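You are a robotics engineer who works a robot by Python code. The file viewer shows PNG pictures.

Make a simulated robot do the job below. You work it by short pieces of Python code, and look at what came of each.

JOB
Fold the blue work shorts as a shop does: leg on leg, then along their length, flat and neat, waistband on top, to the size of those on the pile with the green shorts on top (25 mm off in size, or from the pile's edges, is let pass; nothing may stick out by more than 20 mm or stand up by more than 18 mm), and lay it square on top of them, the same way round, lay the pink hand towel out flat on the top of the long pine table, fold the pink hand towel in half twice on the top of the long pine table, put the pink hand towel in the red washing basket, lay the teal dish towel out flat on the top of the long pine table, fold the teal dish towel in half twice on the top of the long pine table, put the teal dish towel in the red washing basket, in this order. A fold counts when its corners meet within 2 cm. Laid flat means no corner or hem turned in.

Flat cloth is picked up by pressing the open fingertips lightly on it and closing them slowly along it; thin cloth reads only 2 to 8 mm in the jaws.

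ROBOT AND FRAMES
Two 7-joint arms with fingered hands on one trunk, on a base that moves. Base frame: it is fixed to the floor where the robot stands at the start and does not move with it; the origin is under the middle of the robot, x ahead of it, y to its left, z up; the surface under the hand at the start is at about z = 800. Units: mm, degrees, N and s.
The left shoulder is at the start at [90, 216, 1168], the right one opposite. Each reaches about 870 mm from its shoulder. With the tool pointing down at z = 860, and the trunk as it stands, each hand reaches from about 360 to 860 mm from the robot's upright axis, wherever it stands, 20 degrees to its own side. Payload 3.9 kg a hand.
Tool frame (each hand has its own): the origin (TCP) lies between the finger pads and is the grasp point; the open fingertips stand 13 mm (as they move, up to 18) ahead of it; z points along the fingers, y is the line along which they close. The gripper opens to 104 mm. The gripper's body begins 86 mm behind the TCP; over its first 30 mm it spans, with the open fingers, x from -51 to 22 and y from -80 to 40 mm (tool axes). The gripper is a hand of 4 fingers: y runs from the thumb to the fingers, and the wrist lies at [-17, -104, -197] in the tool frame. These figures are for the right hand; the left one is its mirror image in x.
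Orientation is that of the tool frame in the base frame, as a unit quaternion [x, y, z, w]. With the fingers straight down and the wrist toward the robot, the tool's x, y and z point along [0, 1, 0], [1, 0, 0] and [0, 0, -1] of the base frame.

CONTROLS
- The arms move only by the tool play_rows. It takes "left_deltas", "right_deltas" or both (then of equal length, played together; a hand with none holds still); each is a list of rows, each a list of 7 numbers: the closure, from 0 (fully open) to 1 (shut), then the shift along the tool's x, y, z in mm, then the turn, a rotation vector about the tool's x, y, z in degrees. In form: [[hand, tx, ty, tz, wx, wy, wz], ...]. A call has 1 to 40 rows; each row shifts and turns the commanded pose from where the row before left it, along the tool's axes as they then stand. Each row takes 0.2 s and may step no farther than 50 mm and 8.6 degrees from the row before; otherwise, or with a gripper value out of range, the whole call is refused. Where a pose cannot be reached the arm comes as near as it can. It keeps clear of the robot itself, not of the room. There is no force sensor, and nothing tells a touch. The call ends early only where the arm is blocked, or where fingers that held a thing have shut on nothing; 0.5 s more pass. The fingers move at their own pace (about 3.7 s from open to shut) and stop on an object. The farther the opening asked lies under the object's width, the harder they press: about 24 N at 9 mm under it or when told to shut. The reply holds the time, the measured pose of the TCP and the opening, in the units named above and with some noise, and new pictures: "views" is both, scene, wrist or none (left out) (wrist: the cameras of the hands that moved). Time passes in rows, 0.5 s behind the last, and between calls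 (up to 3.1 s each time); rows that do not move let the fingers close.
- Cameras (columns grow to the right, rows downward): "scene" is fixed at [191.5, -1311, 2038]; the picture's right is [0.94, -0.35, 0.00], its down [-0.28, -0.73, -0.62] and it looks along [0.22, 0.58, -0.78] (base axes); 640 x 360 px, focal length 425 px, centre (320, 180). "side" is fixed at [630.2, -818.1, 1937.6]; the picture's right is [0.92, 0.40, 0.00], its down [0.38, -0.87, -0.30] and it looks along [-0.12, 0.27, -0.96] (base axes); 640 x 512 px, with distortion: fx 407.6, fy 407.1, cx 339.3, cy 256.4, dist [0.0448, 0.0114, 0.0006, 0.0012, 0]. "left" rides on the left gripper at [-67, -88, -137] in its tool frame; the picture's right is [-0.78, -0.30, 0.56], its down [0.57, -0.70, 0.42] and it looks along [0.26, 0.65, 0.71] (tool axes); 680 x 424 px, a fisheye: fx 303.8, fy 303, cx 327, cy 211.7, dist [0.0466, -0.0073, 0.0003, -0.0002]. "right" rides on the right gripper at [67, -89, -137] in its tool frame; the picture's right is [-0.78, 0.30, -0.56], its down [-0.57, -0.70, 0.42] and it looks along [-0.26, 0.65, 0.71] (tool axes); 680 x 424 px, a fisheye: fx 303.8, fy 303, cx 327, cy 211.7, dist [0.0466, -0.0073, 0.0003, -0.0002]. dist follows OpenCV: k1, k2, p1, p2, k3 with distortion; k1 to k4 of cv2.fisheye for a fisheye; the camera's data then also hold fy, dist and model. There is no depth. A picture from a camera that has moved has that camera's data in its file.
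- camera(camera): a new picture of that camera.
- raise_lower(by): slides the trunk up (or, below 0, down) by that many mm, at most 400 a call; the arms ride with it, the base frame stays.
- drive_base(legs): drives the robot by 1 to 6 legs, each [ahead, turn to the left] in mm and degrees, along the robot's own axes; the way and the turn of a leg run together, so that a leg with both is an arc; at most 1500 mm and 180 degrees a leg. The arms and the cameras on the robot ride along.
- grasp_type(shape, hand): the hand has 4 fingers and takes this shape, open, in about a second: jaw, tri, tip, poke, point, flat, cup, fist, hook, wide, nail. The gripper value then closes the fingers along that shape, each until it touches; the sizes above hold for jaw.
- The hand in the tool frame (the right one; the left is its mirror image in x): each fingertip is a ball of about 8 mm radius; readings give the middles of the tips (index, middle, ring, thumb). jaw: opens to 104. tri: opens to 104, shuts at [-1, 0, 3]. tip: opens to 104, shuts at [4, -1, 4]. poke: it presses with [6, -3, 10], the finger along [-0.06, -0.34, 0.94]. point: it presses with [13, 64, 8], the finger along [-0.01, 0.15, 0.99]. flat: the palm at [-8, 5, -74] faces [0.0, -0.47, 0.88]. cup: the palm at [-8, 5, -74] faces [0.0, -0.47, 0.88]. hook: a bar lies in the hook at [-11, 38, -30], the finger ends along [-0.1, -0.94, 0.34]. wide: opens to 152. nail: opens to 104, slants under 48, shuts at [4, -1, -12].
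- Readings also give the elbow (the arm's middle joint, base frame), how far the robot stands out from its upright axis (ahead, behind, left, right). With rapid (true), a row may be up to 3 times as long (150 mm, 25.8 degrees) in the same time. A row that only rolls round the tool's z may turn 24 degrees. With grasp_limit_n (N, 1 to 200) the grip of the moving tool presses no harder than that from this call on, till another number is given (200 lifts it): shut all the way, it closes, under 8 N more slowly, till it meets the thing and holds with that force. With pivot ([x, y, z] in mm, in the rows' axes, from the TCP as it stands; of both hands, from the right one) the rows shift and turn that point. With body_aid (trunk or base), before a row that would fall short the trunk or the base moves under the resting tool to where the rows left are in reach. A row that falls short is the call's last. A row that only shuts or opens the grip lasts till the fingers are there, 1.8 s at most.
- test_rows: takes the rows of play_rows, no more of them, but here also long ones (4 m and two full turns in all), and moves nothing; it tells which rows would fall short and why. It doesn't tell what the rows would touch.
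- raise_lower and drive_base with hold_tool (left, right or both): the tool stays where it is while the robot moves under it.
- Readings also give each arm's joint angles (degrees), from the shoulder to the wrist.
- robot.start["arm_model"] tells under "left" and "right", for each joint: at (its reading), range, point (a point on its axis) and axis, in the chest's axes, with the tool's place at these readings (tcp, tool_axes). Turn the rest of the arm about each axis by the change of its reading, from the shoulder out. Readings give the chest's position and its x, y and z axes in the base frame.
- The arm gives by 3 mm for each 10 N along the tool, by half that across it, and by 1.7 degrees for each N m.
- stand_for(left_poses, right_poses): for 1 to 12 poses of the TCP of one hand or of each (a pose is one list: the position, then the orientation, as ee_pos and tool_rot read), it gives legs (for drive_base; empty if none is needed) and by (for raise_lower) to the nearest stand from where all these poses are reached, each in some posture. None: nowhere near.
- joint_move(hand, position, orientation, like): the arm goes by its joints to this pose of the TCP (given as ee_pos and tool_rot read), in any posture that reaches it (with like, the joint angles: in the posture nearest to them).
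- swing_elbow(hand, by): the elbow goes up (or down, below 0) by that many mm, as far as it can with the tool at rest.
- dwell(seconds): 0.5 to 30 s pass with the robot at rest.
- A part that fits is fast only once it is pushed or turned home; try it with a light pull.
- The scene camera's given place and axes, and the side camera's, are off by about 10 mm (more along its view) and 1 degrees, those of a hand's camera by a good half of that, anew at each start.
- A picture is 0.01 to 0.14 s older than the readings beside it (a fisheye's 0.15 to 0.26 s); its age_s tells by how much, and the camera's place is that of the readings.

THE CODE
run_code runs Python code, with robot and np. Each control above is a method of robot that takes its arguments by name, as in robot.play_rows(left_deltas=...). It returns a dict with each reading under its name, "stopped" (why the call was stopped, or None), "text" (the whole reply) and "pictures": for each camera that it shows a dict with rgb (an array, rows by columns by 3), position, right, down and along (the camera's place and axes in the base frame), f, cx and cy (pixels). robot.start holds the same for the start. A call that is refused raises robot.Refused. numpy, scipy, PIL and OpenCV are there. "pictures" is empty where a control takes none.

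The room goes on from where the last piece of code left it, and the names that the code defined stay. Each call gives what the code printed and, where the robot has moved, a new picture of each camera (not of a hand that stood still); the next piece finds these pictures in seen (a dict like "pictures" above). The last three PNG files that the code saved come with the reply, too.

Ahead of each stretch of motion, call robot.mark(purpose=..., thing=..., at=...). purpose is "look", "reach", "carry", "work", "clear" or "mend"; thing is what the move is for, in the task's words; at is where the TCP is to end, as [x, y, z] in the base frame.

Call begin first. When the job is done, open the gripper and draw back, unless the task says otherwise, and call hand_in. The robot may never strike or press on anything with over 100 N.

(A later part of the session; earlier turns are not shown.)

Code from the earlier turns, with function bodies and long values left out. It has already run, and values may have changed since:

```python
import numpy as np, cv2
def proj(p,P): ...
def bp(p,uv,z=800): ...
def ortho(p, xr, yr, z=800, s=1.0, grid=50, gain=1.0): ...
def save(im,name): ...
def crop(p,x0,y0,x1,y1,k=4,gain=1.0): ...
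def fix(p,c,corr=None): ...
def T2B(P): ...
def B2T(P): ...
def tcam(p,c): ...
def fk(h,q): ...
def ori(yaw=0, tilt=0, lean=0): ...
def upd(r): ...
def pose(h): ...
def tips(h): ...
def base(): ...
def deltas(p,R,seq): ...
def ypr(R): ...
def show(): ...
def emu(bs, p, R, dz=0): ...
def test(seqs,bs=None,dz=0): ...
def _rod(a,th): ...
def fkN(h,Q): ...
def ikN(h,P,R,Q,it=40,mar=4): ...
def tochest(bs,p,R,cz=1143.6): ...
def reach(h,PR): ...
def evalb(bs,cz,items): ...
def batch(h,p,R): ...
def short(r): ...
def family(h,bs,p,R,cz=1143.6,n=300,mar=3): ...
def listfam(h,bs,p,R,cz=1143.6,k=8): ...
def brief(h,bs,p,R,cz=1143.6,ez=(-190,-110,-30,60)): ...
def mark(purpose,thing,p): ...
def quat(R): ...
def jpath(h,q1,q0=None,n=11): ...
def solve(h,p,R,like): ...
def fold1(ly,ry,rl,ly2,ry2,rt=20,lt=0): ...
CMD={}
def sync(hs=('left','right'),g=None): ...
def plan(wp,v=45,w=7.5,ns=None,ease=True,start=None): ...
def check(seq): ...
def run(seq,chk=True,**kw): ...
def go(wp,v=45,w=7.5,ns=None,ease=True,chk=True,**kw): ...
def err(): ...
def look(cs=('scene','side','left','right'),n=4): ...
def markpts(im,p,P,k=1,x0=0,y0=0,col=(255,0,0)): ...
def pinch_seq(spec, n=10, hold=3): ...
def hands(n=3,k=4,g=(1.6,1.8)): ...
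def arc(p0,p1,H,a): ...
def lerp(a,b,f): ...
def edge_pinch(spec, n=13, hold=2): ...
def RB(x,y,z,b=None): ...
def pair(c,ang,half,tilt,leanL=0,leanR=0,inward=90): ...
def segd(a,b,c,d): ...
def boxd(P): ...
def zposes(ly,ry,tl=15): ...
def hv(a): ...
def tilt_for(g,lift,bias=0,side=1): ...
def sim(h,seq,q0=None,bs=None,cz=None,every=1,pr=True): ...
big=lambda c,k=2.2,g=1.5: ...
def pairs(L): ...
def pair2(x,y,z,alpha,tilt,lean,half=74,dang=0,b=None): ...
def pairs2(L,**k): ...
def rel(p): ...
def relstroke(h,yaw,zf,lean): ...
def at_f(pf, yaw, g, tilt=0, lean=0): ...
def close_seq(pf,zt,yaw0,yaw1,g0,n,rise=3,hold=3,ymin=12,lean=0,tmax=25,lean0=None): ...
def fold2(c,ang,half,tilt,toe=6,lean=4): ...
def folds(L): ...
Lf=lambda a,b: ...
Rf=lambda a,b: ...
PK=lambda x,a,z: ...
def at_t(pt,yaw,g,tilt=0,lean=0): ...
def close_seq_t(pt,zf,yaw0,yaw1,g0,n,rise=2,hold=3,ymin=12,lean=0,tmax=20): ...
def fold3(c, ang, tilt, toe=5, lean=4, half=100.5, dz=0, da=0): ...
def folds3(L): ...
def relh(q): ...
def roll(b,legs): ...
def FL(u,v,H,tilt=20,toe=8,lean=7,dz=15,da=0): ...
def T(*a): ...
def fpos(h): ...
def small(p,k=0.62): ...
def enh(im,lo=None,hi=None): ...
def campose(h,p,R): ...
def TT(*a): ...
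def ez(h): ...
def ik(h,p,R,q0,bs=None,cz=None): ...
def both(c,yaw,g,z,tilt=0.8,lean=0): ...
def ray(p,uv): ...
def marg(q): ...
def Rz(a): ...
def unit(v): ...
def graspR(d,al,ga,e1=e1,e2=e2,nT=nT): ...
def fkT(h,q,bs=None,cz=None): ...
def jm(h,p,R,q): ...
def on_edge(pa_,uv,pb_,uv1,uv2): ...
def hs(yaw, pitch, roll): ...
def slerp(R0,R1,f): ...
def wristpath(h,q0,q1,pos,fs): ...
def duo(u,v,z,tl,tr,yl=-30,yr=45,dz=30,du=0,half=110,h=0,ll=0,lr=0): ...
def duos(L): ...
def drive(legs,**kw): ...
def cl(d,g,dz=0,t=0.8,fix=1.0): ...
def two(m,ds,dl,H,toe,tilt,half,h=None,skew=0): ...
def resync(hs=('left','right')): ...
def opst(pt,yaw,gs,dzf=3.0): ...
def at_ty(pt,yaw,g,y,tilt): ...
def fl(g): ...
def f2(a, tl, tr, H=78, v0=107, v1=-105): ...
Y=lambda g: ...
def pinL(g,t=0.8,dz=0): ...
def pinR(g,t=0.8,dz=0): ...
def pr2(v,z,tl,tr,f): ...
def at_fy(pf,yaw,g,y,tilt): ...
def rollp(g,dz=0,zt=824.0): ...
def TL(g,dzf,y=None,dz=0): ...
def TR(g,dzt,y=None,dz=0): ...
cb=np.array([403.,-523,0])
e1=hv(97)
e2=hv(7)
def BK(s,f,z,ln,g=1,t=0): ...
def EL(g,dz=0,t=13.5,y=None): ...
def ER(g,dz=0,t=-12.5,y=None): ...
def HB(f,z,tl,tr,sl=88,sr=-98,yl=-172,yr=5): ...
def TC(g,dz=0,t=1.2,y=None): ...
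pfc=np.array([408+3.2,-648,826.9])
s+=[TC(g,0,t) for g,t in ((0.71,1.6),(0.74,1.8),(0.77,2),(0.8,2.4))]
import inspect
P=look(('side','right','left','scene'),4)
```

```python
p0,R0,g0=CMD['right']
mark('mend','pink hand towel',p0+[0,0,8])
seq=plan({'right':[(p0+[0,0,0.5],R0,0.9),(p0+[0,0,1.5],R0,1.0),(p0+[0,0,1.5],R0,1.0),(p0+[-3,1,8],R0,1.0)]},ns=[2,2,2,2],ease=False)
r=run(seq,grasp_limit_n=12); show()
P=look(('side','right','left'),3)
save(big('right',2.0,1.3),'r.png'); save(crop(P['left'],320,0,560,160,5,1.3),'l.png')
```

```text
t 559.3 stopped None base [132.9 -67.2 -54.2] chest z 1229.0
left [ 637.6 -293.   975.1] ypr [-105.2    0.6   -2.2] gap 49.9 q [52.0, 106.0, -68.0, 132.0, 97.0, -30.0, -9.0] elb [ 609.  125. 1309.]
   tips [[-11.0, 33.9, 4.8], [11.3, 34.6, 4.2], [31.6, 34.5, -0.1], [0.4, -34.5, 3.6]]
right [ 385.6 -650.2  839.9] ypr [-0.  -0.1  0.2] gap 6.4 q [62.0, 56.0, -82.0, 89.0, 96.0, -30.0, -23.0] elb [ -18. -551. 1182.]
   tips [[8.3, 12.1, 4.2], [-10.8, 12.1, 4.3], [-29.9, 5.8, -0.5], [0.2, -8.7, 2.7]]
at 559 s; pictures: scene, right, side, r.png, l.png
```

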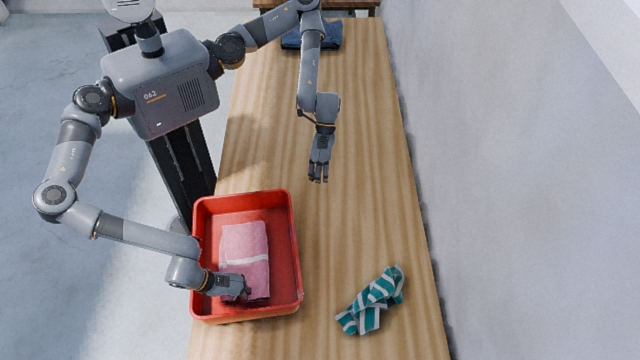

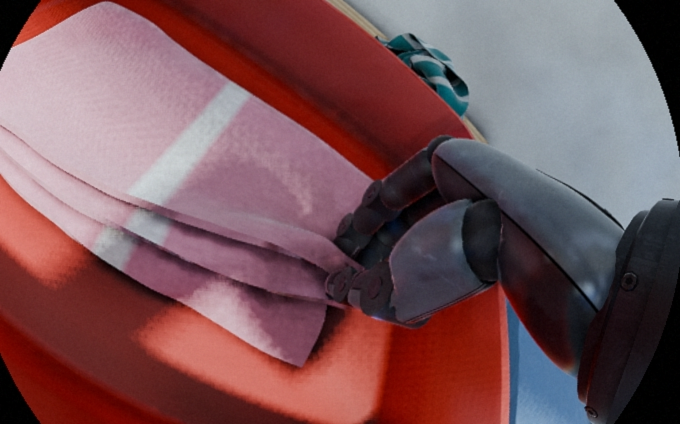

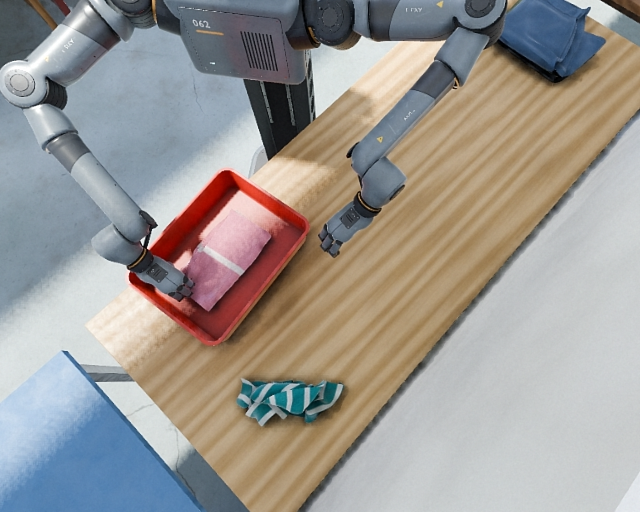

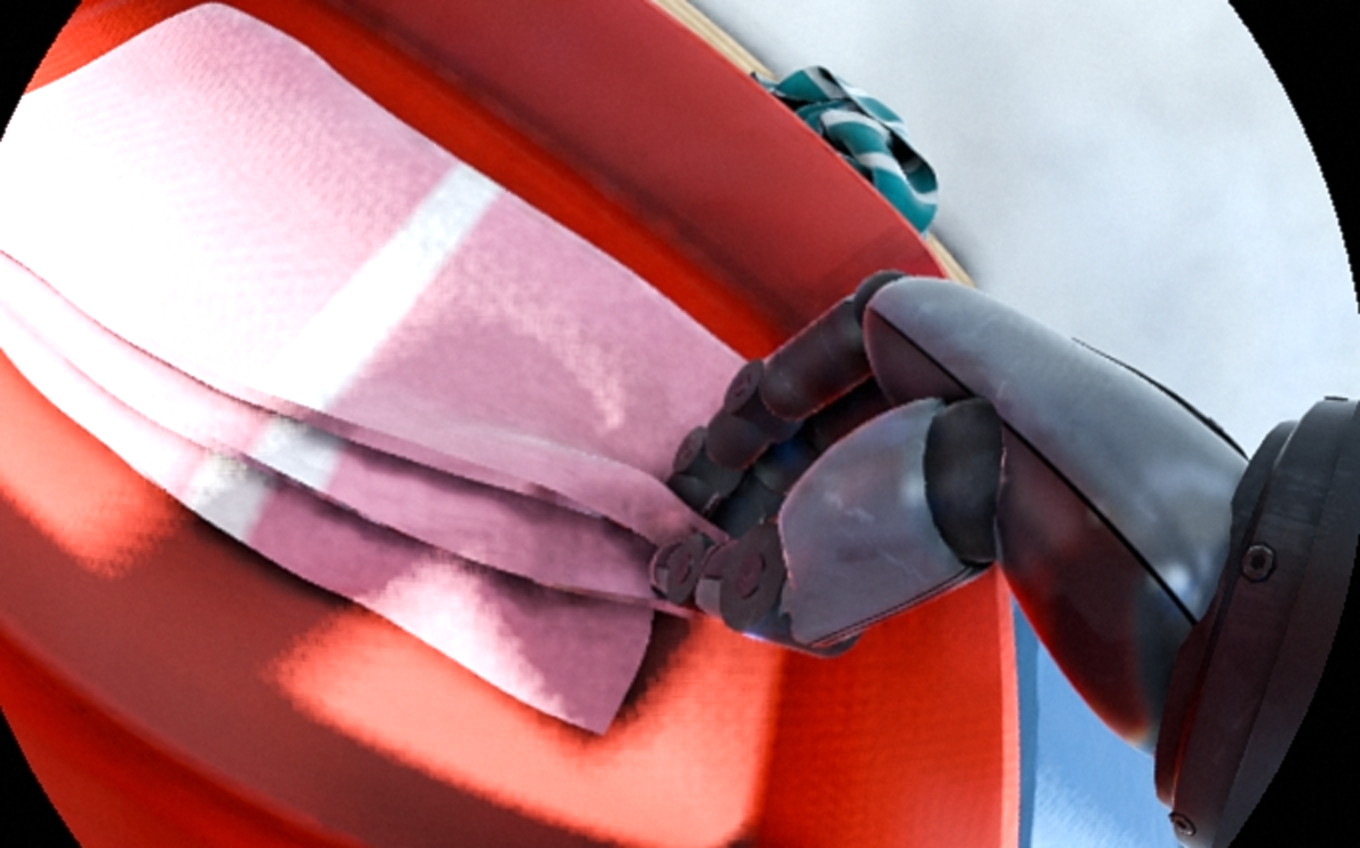

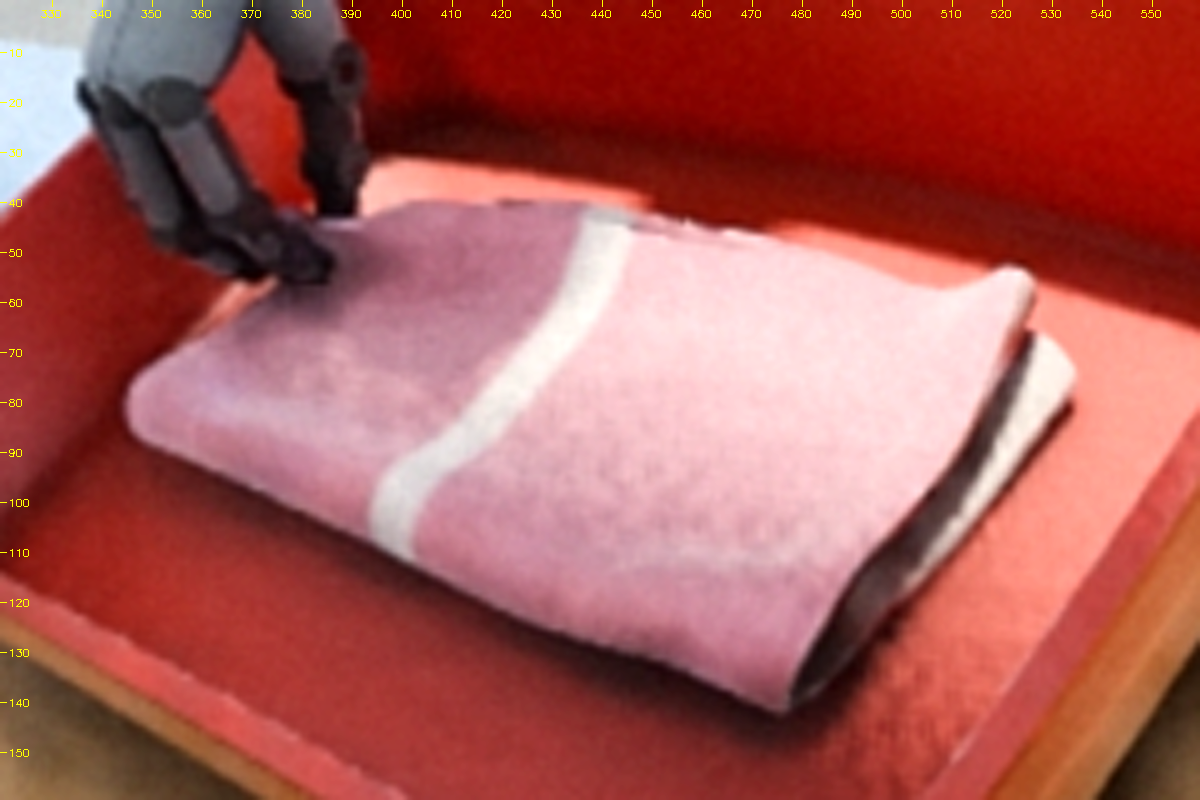

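```python
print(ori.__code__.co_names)
R0=np.array([[0,1,0],[1,0,0],[0,0,-1.]])
show()
print(np.round(ori(5,2.4,0)-CMD['right'][1],3))
pr=P['right']
for n,uv,z in [('L2 corner',(301,367),812),('L3 corner',(347,309),818),('L4 at stripe',(150,203),830),('L3 at stripe',(142,238),820),('L2 at stripe',(110,262),812)]:
    print(n,bp(pr,uv,z).round())
```

```text
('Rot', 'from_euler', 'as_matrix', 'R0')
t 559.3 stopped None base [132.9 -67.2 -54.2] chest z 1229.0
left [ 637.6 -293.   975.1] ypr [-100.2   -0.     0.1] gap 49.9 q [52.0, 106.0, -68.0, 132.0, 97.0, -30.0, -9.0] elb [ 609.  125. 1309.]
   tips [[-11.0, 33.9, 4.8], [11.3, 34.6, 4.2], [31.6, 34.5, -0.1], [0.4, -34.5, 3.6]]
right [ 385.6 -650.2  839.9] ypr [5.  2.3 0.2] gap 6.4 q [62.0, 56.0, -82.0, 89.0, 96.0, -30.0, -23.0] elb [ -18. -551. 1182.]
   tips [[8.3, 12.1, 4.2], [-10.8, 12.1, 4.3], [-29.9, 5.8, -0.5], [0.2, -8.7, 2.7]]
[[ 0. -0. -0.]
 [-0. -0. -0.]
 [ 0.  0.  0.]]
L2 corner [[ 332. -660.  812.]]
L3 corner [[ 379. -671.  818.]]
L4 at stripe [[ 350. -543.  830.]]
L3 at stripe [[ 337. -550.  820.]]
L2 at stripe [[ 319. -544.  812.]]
at 559 s; pictures: none, as the robot has not moved
```

```python
P=look(('right',),8)
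save(crop(P['right'],220,200,420,380,6,1.6),'r.png')
```

```text
at 559 s; pictures: r.png
```

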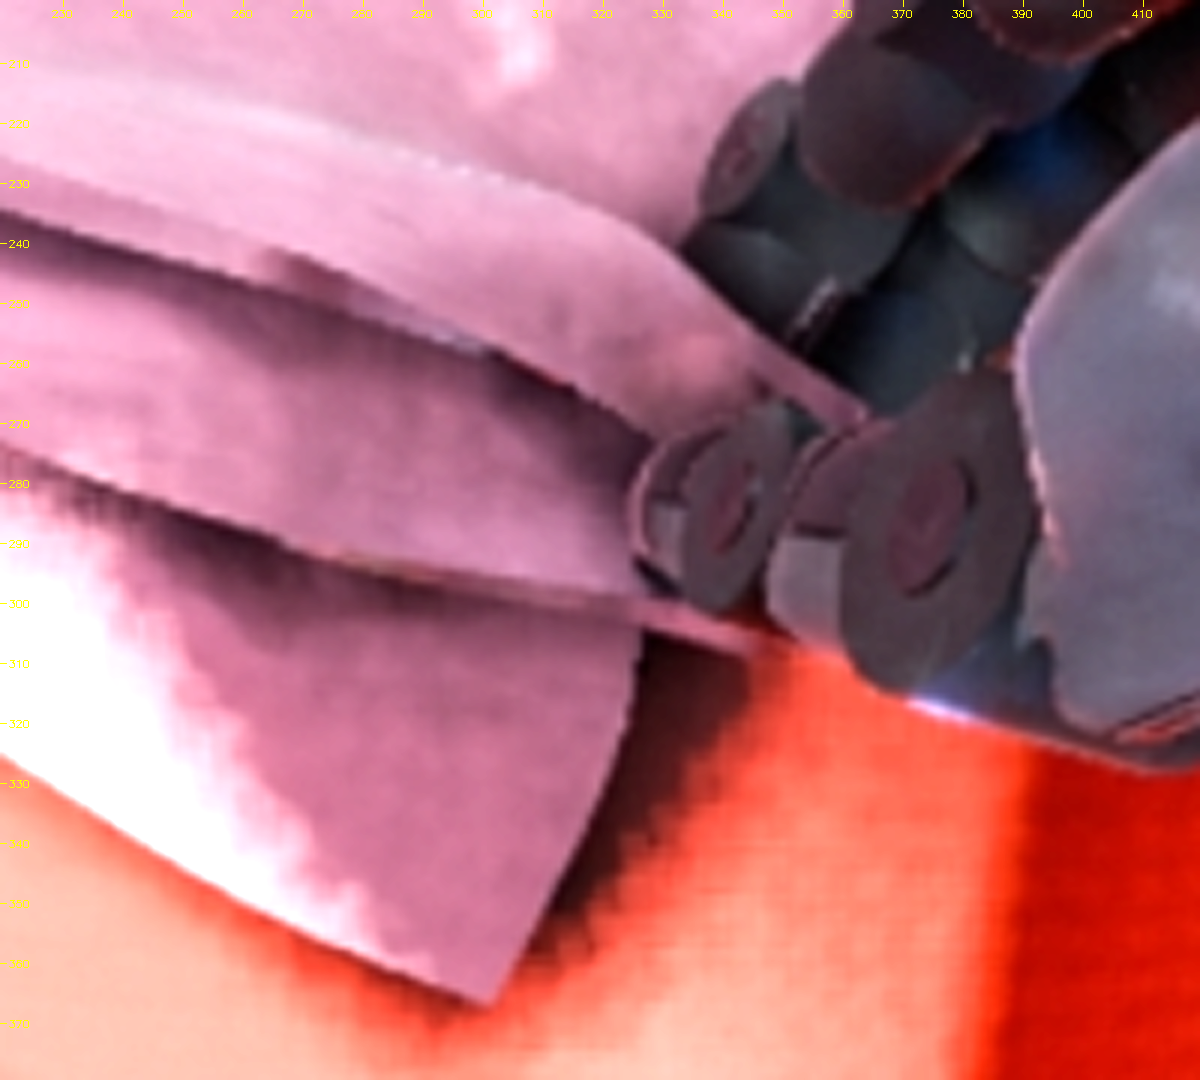

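```python
pa,Ra,_=CMD['right']
tgt=pa+[-24,6,0]
mark('mend','pink hand towel',tgt)
seq=plan({'right':[(tgt,Ra,1.0)]},ns=[5],ease=False)
r=run(seq); show()
P=look(('side','right','left'),4)
save(big('right',2.0,1.3),'r.png'); save(crop(P['left'],320,0,560,160,5,1.3),'l.png')
save(ortho(P['side'],(200,600),(-800,-280),z=820,s=2.0,grid=50,gain=1.0),'o.png')
```

```text
t 560.7 stopped None base [132.9 -67.2 -54.2] chest z 1229.0
left [ 637.6 -293.   975.1] ypr [-100.2   -0.     0.1] gap 49.9 q [52.0, 106.0, -68.0, 132.0, 97.0, -30.0, -9.0] elb [ 609.  125. 1309.]
   tips [[-11.0, 33.9, 4.8], [11.3, 34.6, 4.2], [31.6, 34.5, -0.1], [0.4, -34.5, 3.6]]
right [ 361.6 -643.8  840.1] ypr [5.  2.4 0.1] gap 6.4 q [61.0, 61.0, -82.0, 95.0, 95.0, -28.0, -22.0] elb [ -41. -549. 1188.]
   tips [[8.3, 12.1, 4.2], [-10.8, 12.1, 4.3], [-29.6, 5.7, 0.0], [0.2, -8.7, 2.7]]
at 561 s; pictures: scene, right, side, r.png, l.png, o.png
```

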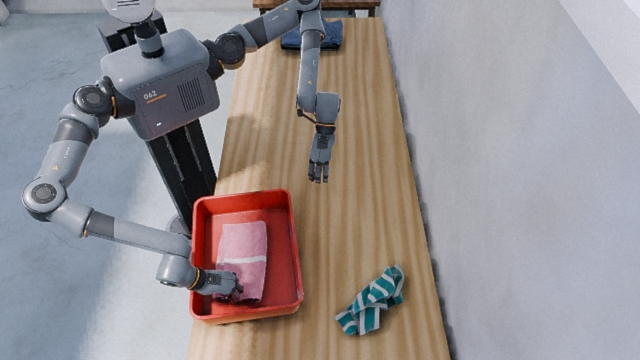

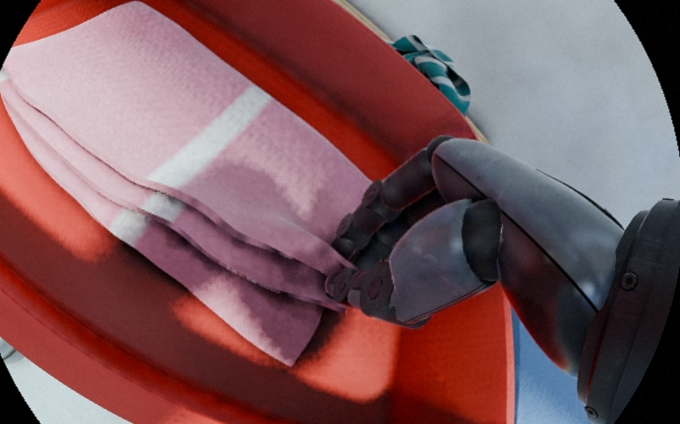

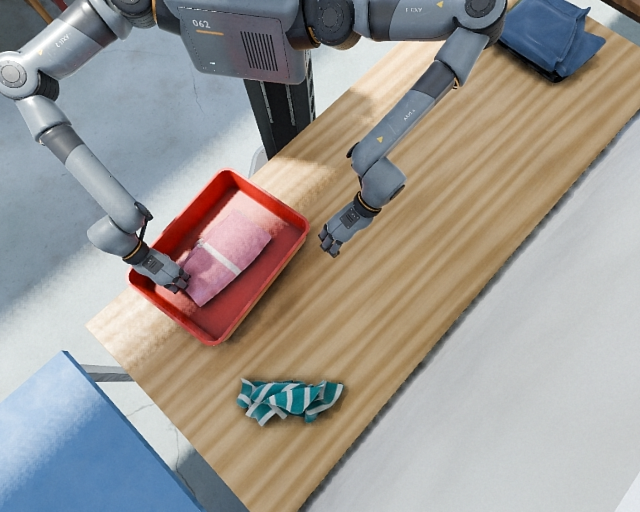

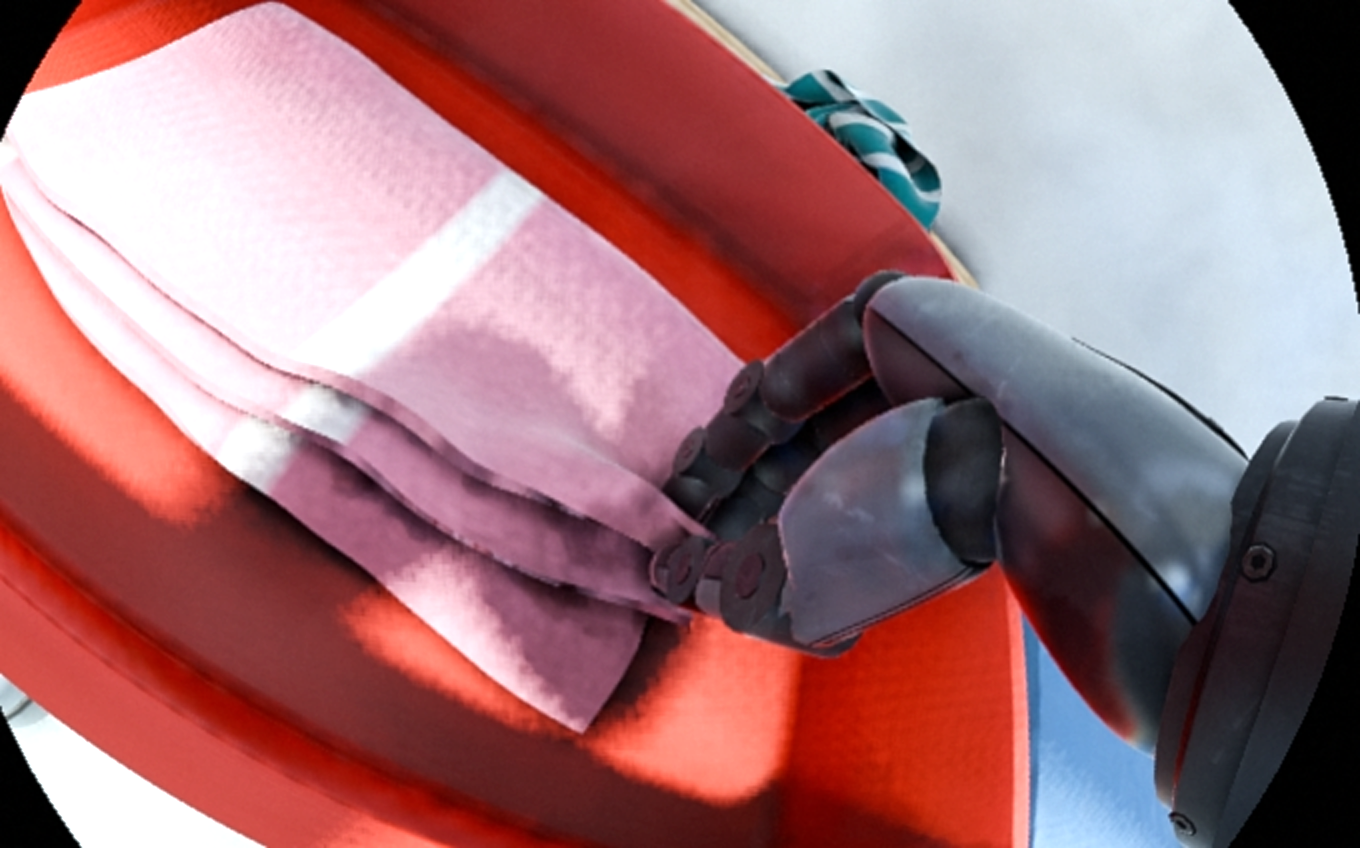

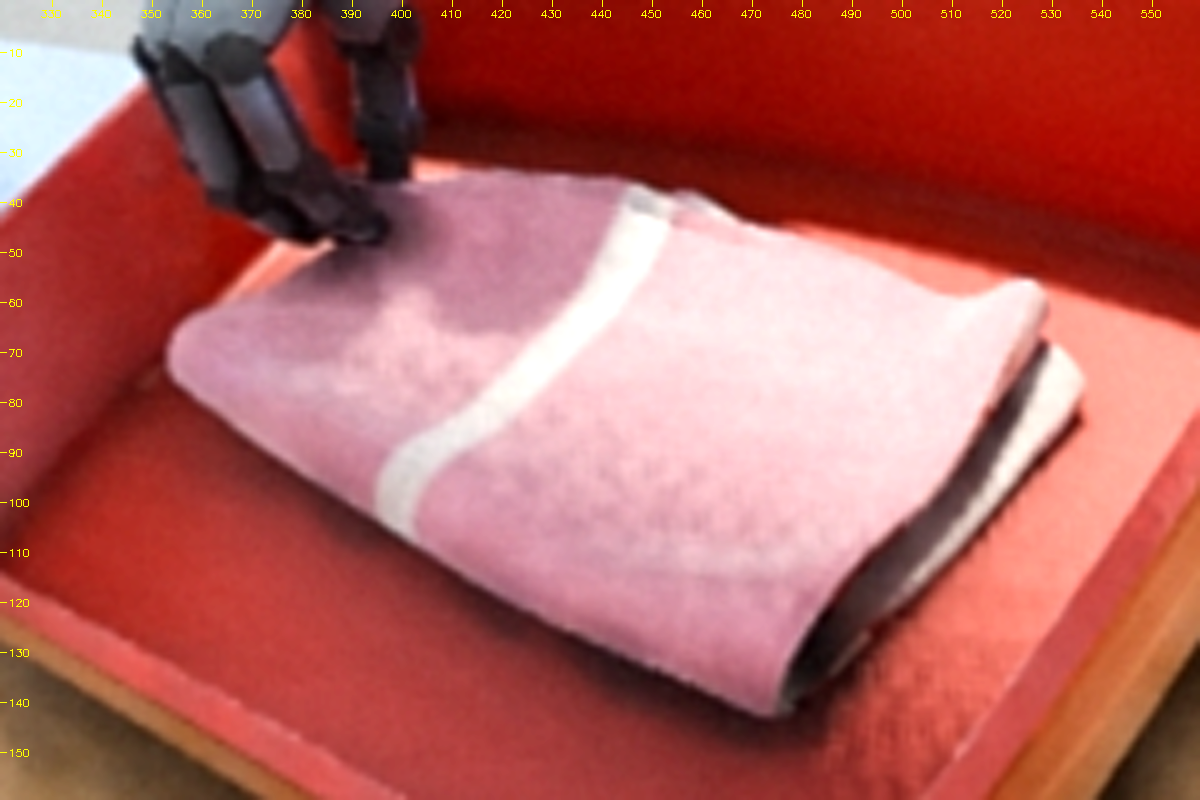

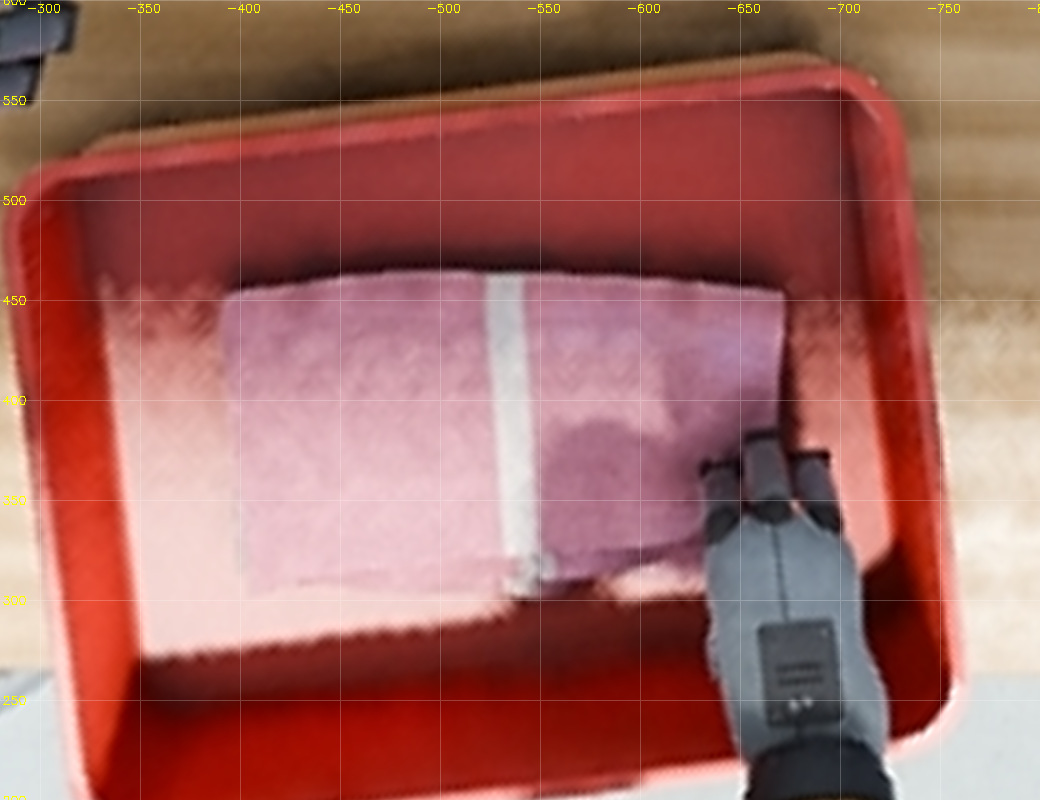

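```python
P=look(('right',),8)
pr=P['right']
save(ortho(pr,(200,520),(-780,-400),z=808,s=3.0,grid=25,gain=1.8),'o.png')
save(big('right',2.0,2.2),'r.png')
```

```text
at 561 s; pictures: o.png, r.png
```

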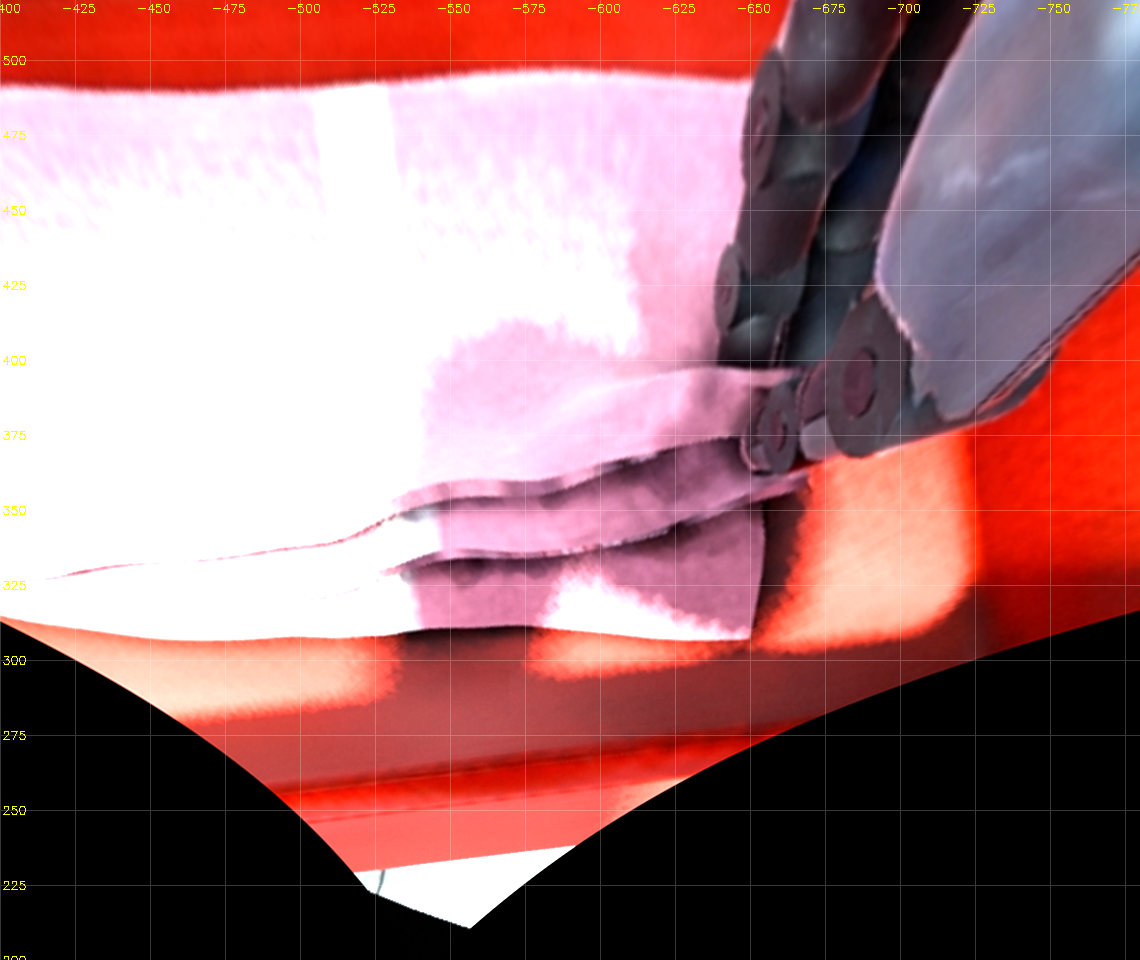

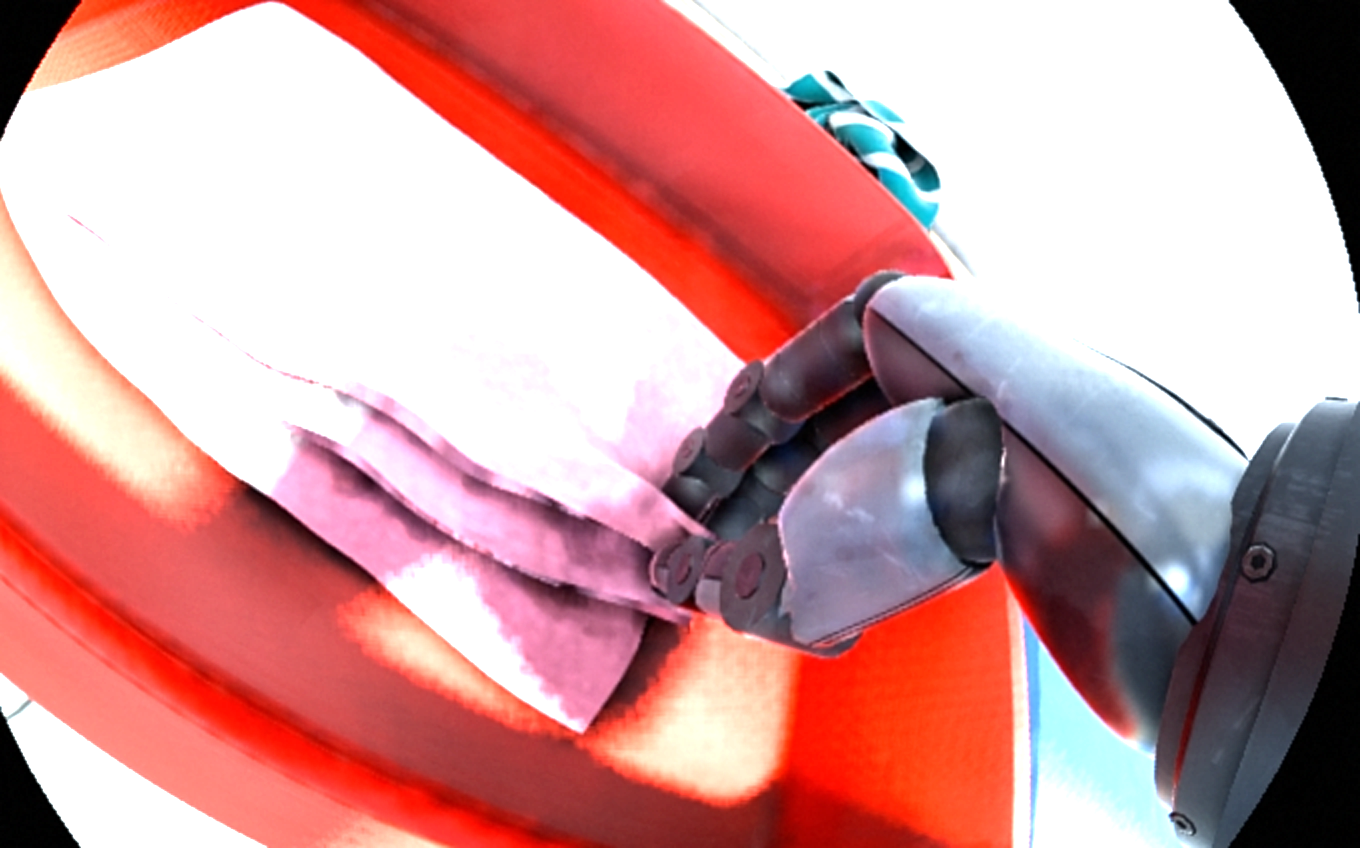

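```python
pa,Ra,_=CMD['right']
pf_now=pa+Ra@[0,12,3.8]; print(pf_now)
pfc=np.array([pf_now[0],pf_now[1],827.2])
mark('mend','pink hand towel',at_fy(pfc,5,0.66,Y(0.66),5)[0])
wp=[at_fy(pfc+[0,0,2],5,1.0,12,-4),at_fy(pfc,5,0.85,Y(0.85),-8),at_fy(pfc,5,0.72,Y(0.72),-10),at_fy(pfc,5,0.64,Y(0.64),-9),at_fy(pfc,5,0.64,Y(0.64),4.3)]
seq=plan({'right':wp},ns=[2,3,3,2,3],ease=False)
o=sim('right',seq['right'],every=3)
r=run(seq); show(); print(ez('right'))
P=look(('right','left'),6)
save(crop(P['right'],180,170,440,380,5,1.5),'r.png')
```

```text
[ 377.  -641.6  834.6]
0 [ 365. -643.  835.] e 0.0 [62, 59, -84, 93, 92, -31, -19] el [ -29. -551. 1189.] wr [ 265. -668. 1033.] box 452.0
3 [ 363. -643.  833.] e 0.0 [65, 57, -86, 92, 90, -36, -15] el [ -13. -553. 1194.] wr [ 284. -667. 1041.] box 456.0
6 [ 357. -643.  834.] e 0.0 [66, 57, -87, 92, 89, -38, -13] el [ -10. -554. 1197.] wr [ 288. -666. 1045.] box 458.0
9 [ 351. -644.  835.] e 0.0 [66, 58, -87, 93, 89, -38, -14] el [ -17. -554. 1199.] wr [ 280. -667. 1046.] box 455.0
12 [ 350. -644.  829.] e 0.0 [58, 62, -81, 95, 97, -26, -27] el [ -52. -546. 1184.] wr [ 233. -671. 1017.] box 445.0
t 563.7 stopped None base [132.9 -67.2 -54.2] chest z 1228.6
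left [ 637.5 -293.   975.2] ypr [-100.2   -0.     0.1] gap 49.9 q [52.0, 106.0, -68.0, 132.0, 98.0, -30.0, -9.0] elb [ 609.  125. 1309.]
   tips [[-11.0, 33.9, 4.8], [11.3, 34.6, 4.2], [31.6, 34.5, -0.1], [0.4, -34.5, 3.6]]
right [ 346.6 -645.5  831.5] ypr [4.9 4.2 0.1] gap 39.7 q [58.0, 63.0, -81.0, 96.0, 98.0, -26.0, -26.0] elb [ -55. -546. 1185.]
   tips [[9.2, 26.9, 4.1], [-10.9, 26.0, 3.5], [-31.6, 26.1, 0.1], [-0.3, -28.0, 2.9]]
2.5621144585728644
at 564 s; pictures: scene, right, side, r.png
```

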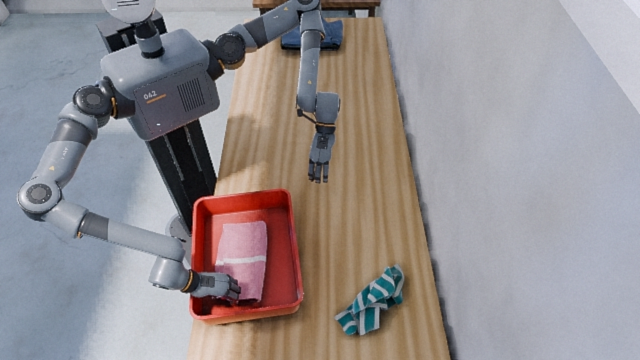

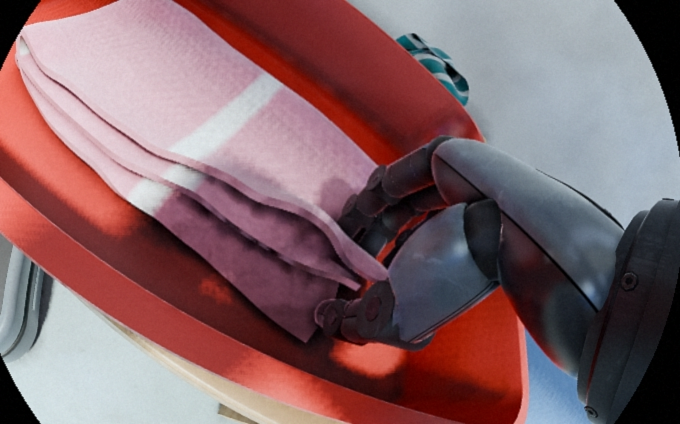

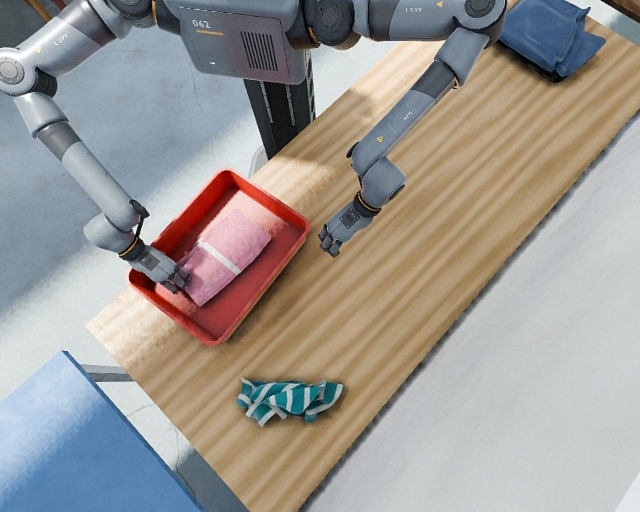

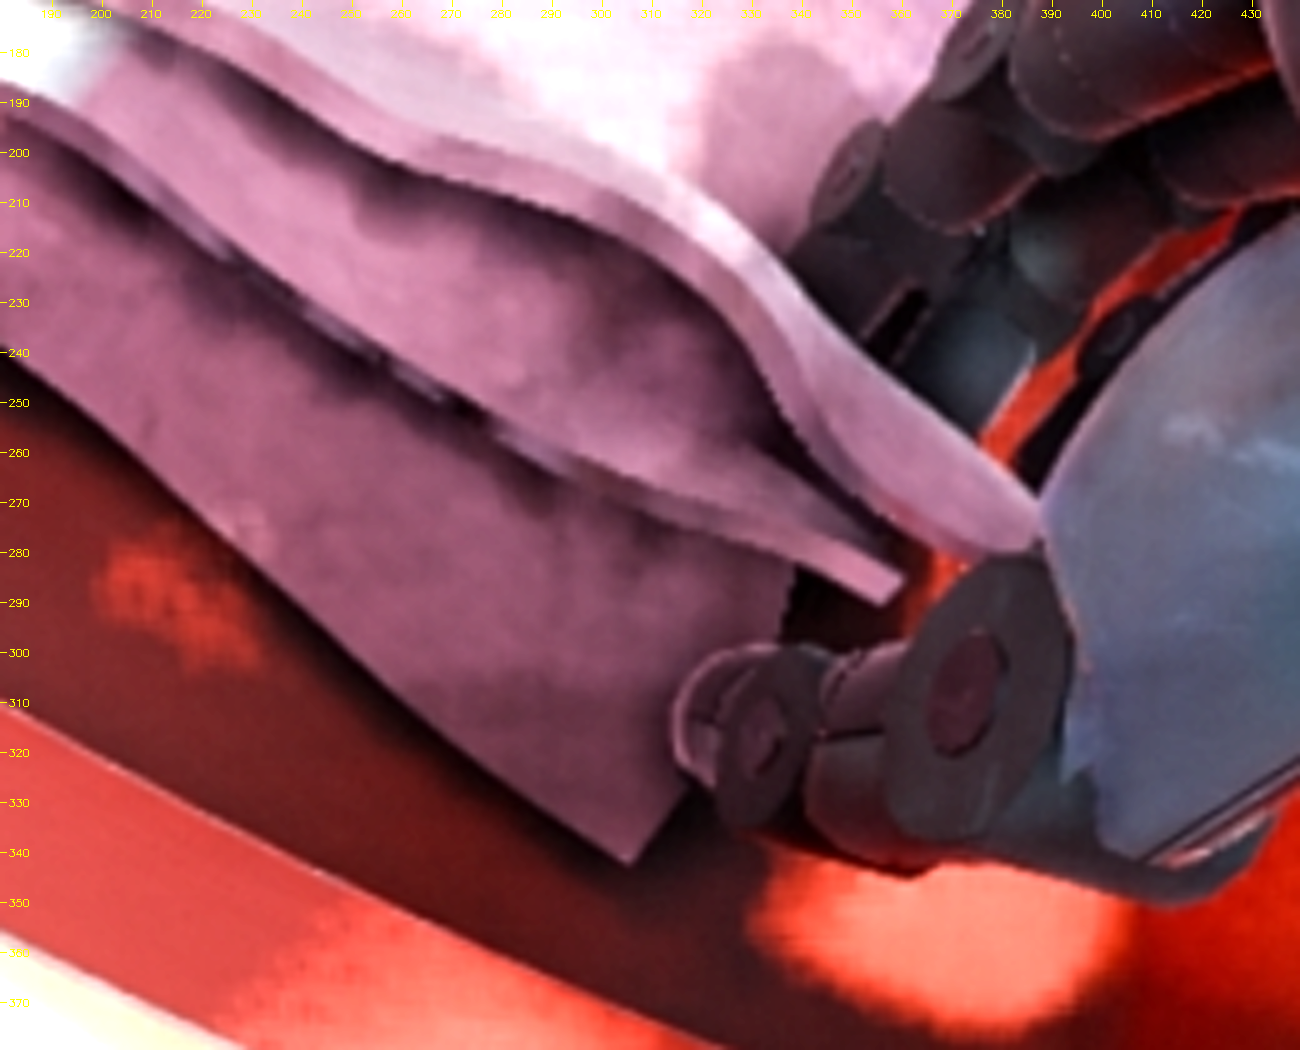

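```python
print('L3 corner',TT((pr,(346,311)),(P['right'],(356,289))), 'L2',TT((pr,(292,366)),(P['right'],(305.5,342))))
mark('mend','pink hand towel',pfc+[-12,0,4])
def tz(g,dzf,zt):
    y=Y(g); p=pfc+[0,0,dzf]; t=np.degrees(np.arcsin((p[2]-zt+0.7)/(2*y))); return at_fy(p,5,g,y,min(t,14))
wp=[tz(0.68,0,823),tz(0.72,0,823),tz(0.76,0,823.3),tz(0.80,0.2,823.8)]
seq=plan({'right':wp+[wp[-1]]},ns=[1,1,1,1,1],ease=False)
r=run(seq); show(); print(ez('right'))
P=look(('right','left'),6)
save(crop(P['right'],180,170,440,380,5,1.5),'r.png')
```

```text
L3 corner (array([ 362.3, -671.8,  804.3]), array([0.6, 0.6])) L2 (array([ 310.5, -654.1,  798.7]), array([0.4, 0.4]))
t 565.2 stopped None base [132.9 -67.2 -54.2] chest z 1228.6
left [ 637.7 -292.8  975.1] ypr [-100.2   -0.     0.1] gap 49.9 q [52.0, 106.0, -68.0, 132.0, 98.0, -30.0, -9.0] elb [ 609.  125. 1309.]
   tips [[-11.0, 33.9, 4.8], [11.3, 34.6, 4.2], [31.6, 34.5, -0.1], [0.4, -34.5, 3.6]]
right [ 354.2 -644.9  831.5] ypr [ 4.9  6.  -0.1] gap 18.3 q [58.0, 62.0, -80.0, 95.0, 98.0, -25.0, -28.0] elb [ -54. -545. 1181.]
   tips [[7.8, 14.9, 3.2], [-11.0, 15.3, 4.0], [-31.5, 14.6, 0.4], [1.2, -10.4, 1.7]]
2.4738998926935665
at 565 s; pictures: scene, right, side, r.png
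```

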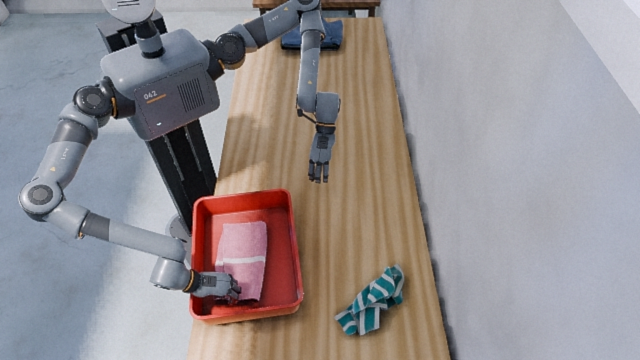

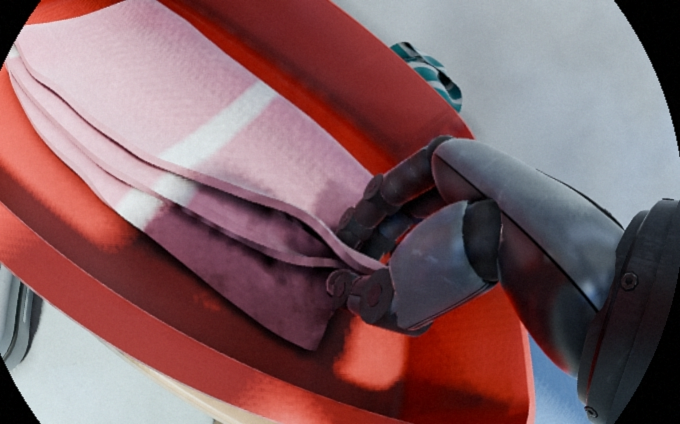

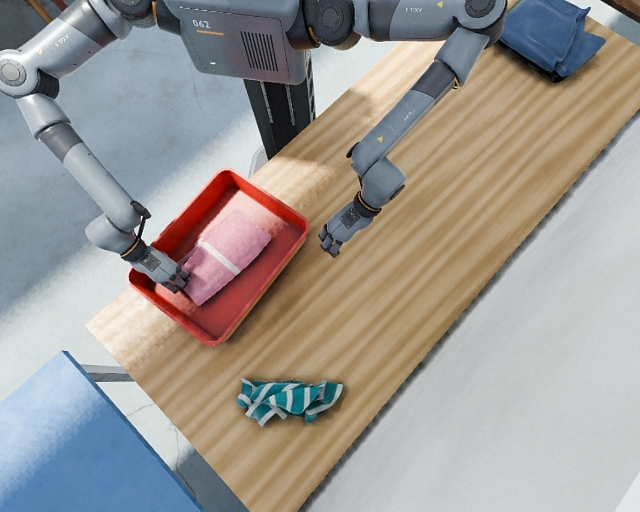

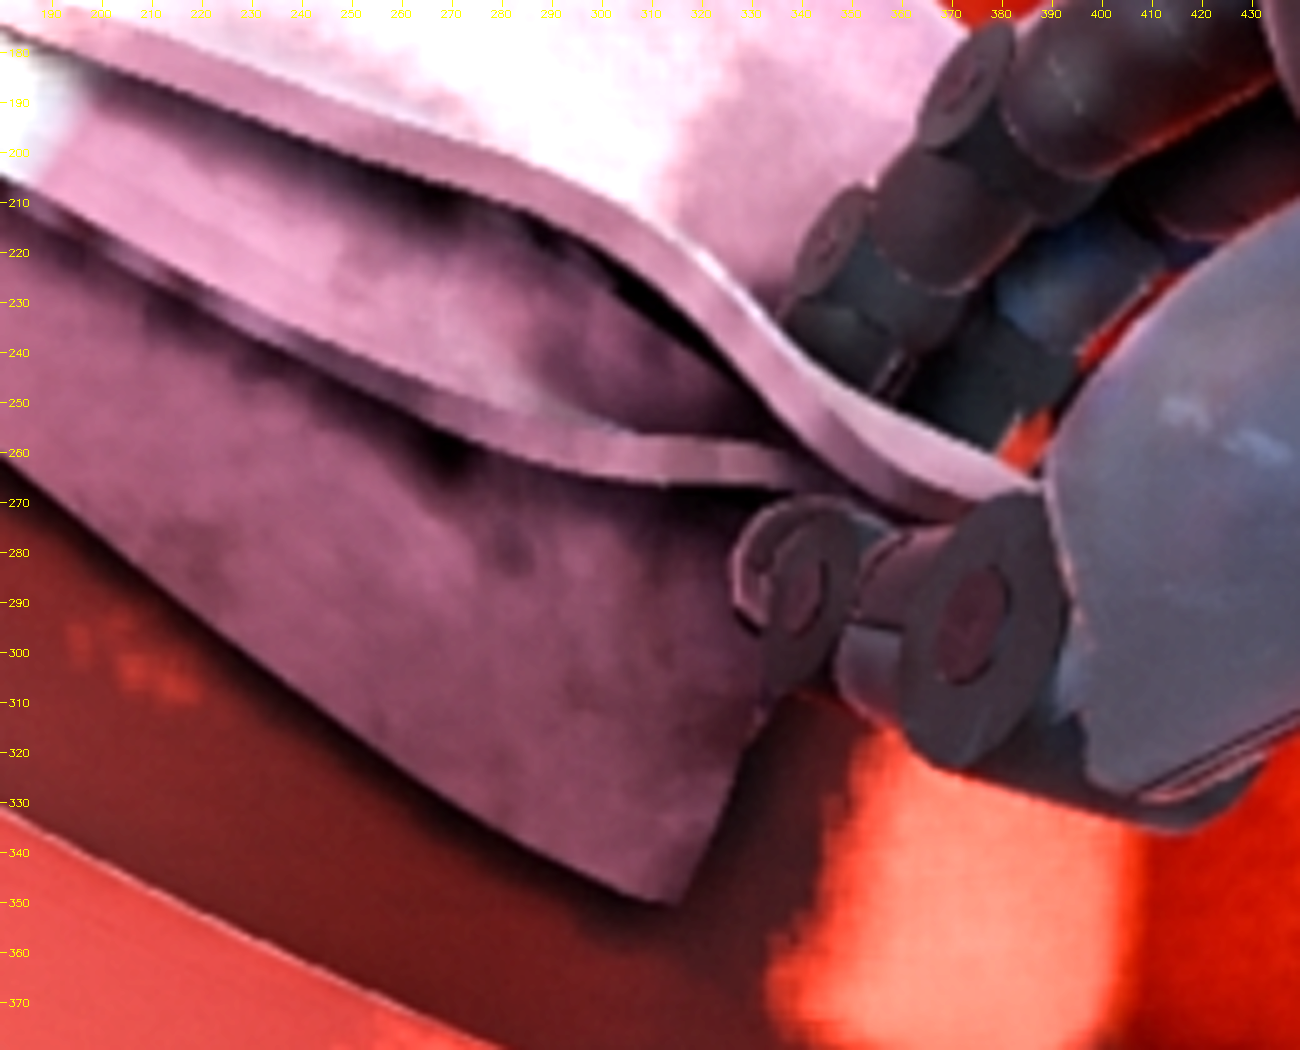

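```python
pa,Ra,_=CMD['right']
top=pa+[14,4,52]
mark('mend','pink hand towel',top)
wp=[(pa+[2,0,0.5],Ra,0.9),(pa+[3,0,1.5],Ra,1.0),(pa+[3,0,1.5],Ra,1.0),(pa+[5,1,18],ori(3,4,0),1.0),(top,ori(0,0,0),1.0)]
seq=plan({'right':wp},ns=[2,2,2,3,4],ease=False)
r=run(seq); show()
P=look(('right','left','side'),4)
save(big('right',2.0,1.3),'r.png'); save(crop(P['left'],320,0,560,160,5,1.3),'l.png')
```

```text
t 568.5 stopped None base [132.9 -67.2 -54.2] chest z 1229.0
left [ 637.7 -292.9  975. ] ypr [-100.2   -0.     0.1] gap 49.9 q [52.0, 106.0, -68.0, 132.0, 97.0, -30.0, -9.0] elb [ 609.  125. 1309.]
   tips [[-11.0, 33.9, 4.8], [11.3, 34.6, 4.2], [31.6, 34.5, -0.1], [0.4, -34.5, 3.6]]
right [ 368.4 -641.2  883.1] ypr [-0.2 -0.3  0.2] gap 11.0 q [67.0, 64.0, -85.0, 101.0, 86.0, -31.0, -4.0] elb [ -43. -553. 1217.]
   tips [[7.3, 11.8, 2.8], [-10.4, 12.5, 3.9], [-30.1, 7.4, 0.4], [0.3, -10.0, 1.8]]
at 569 s; pictures: scene, right, side, r.png, l.png
```

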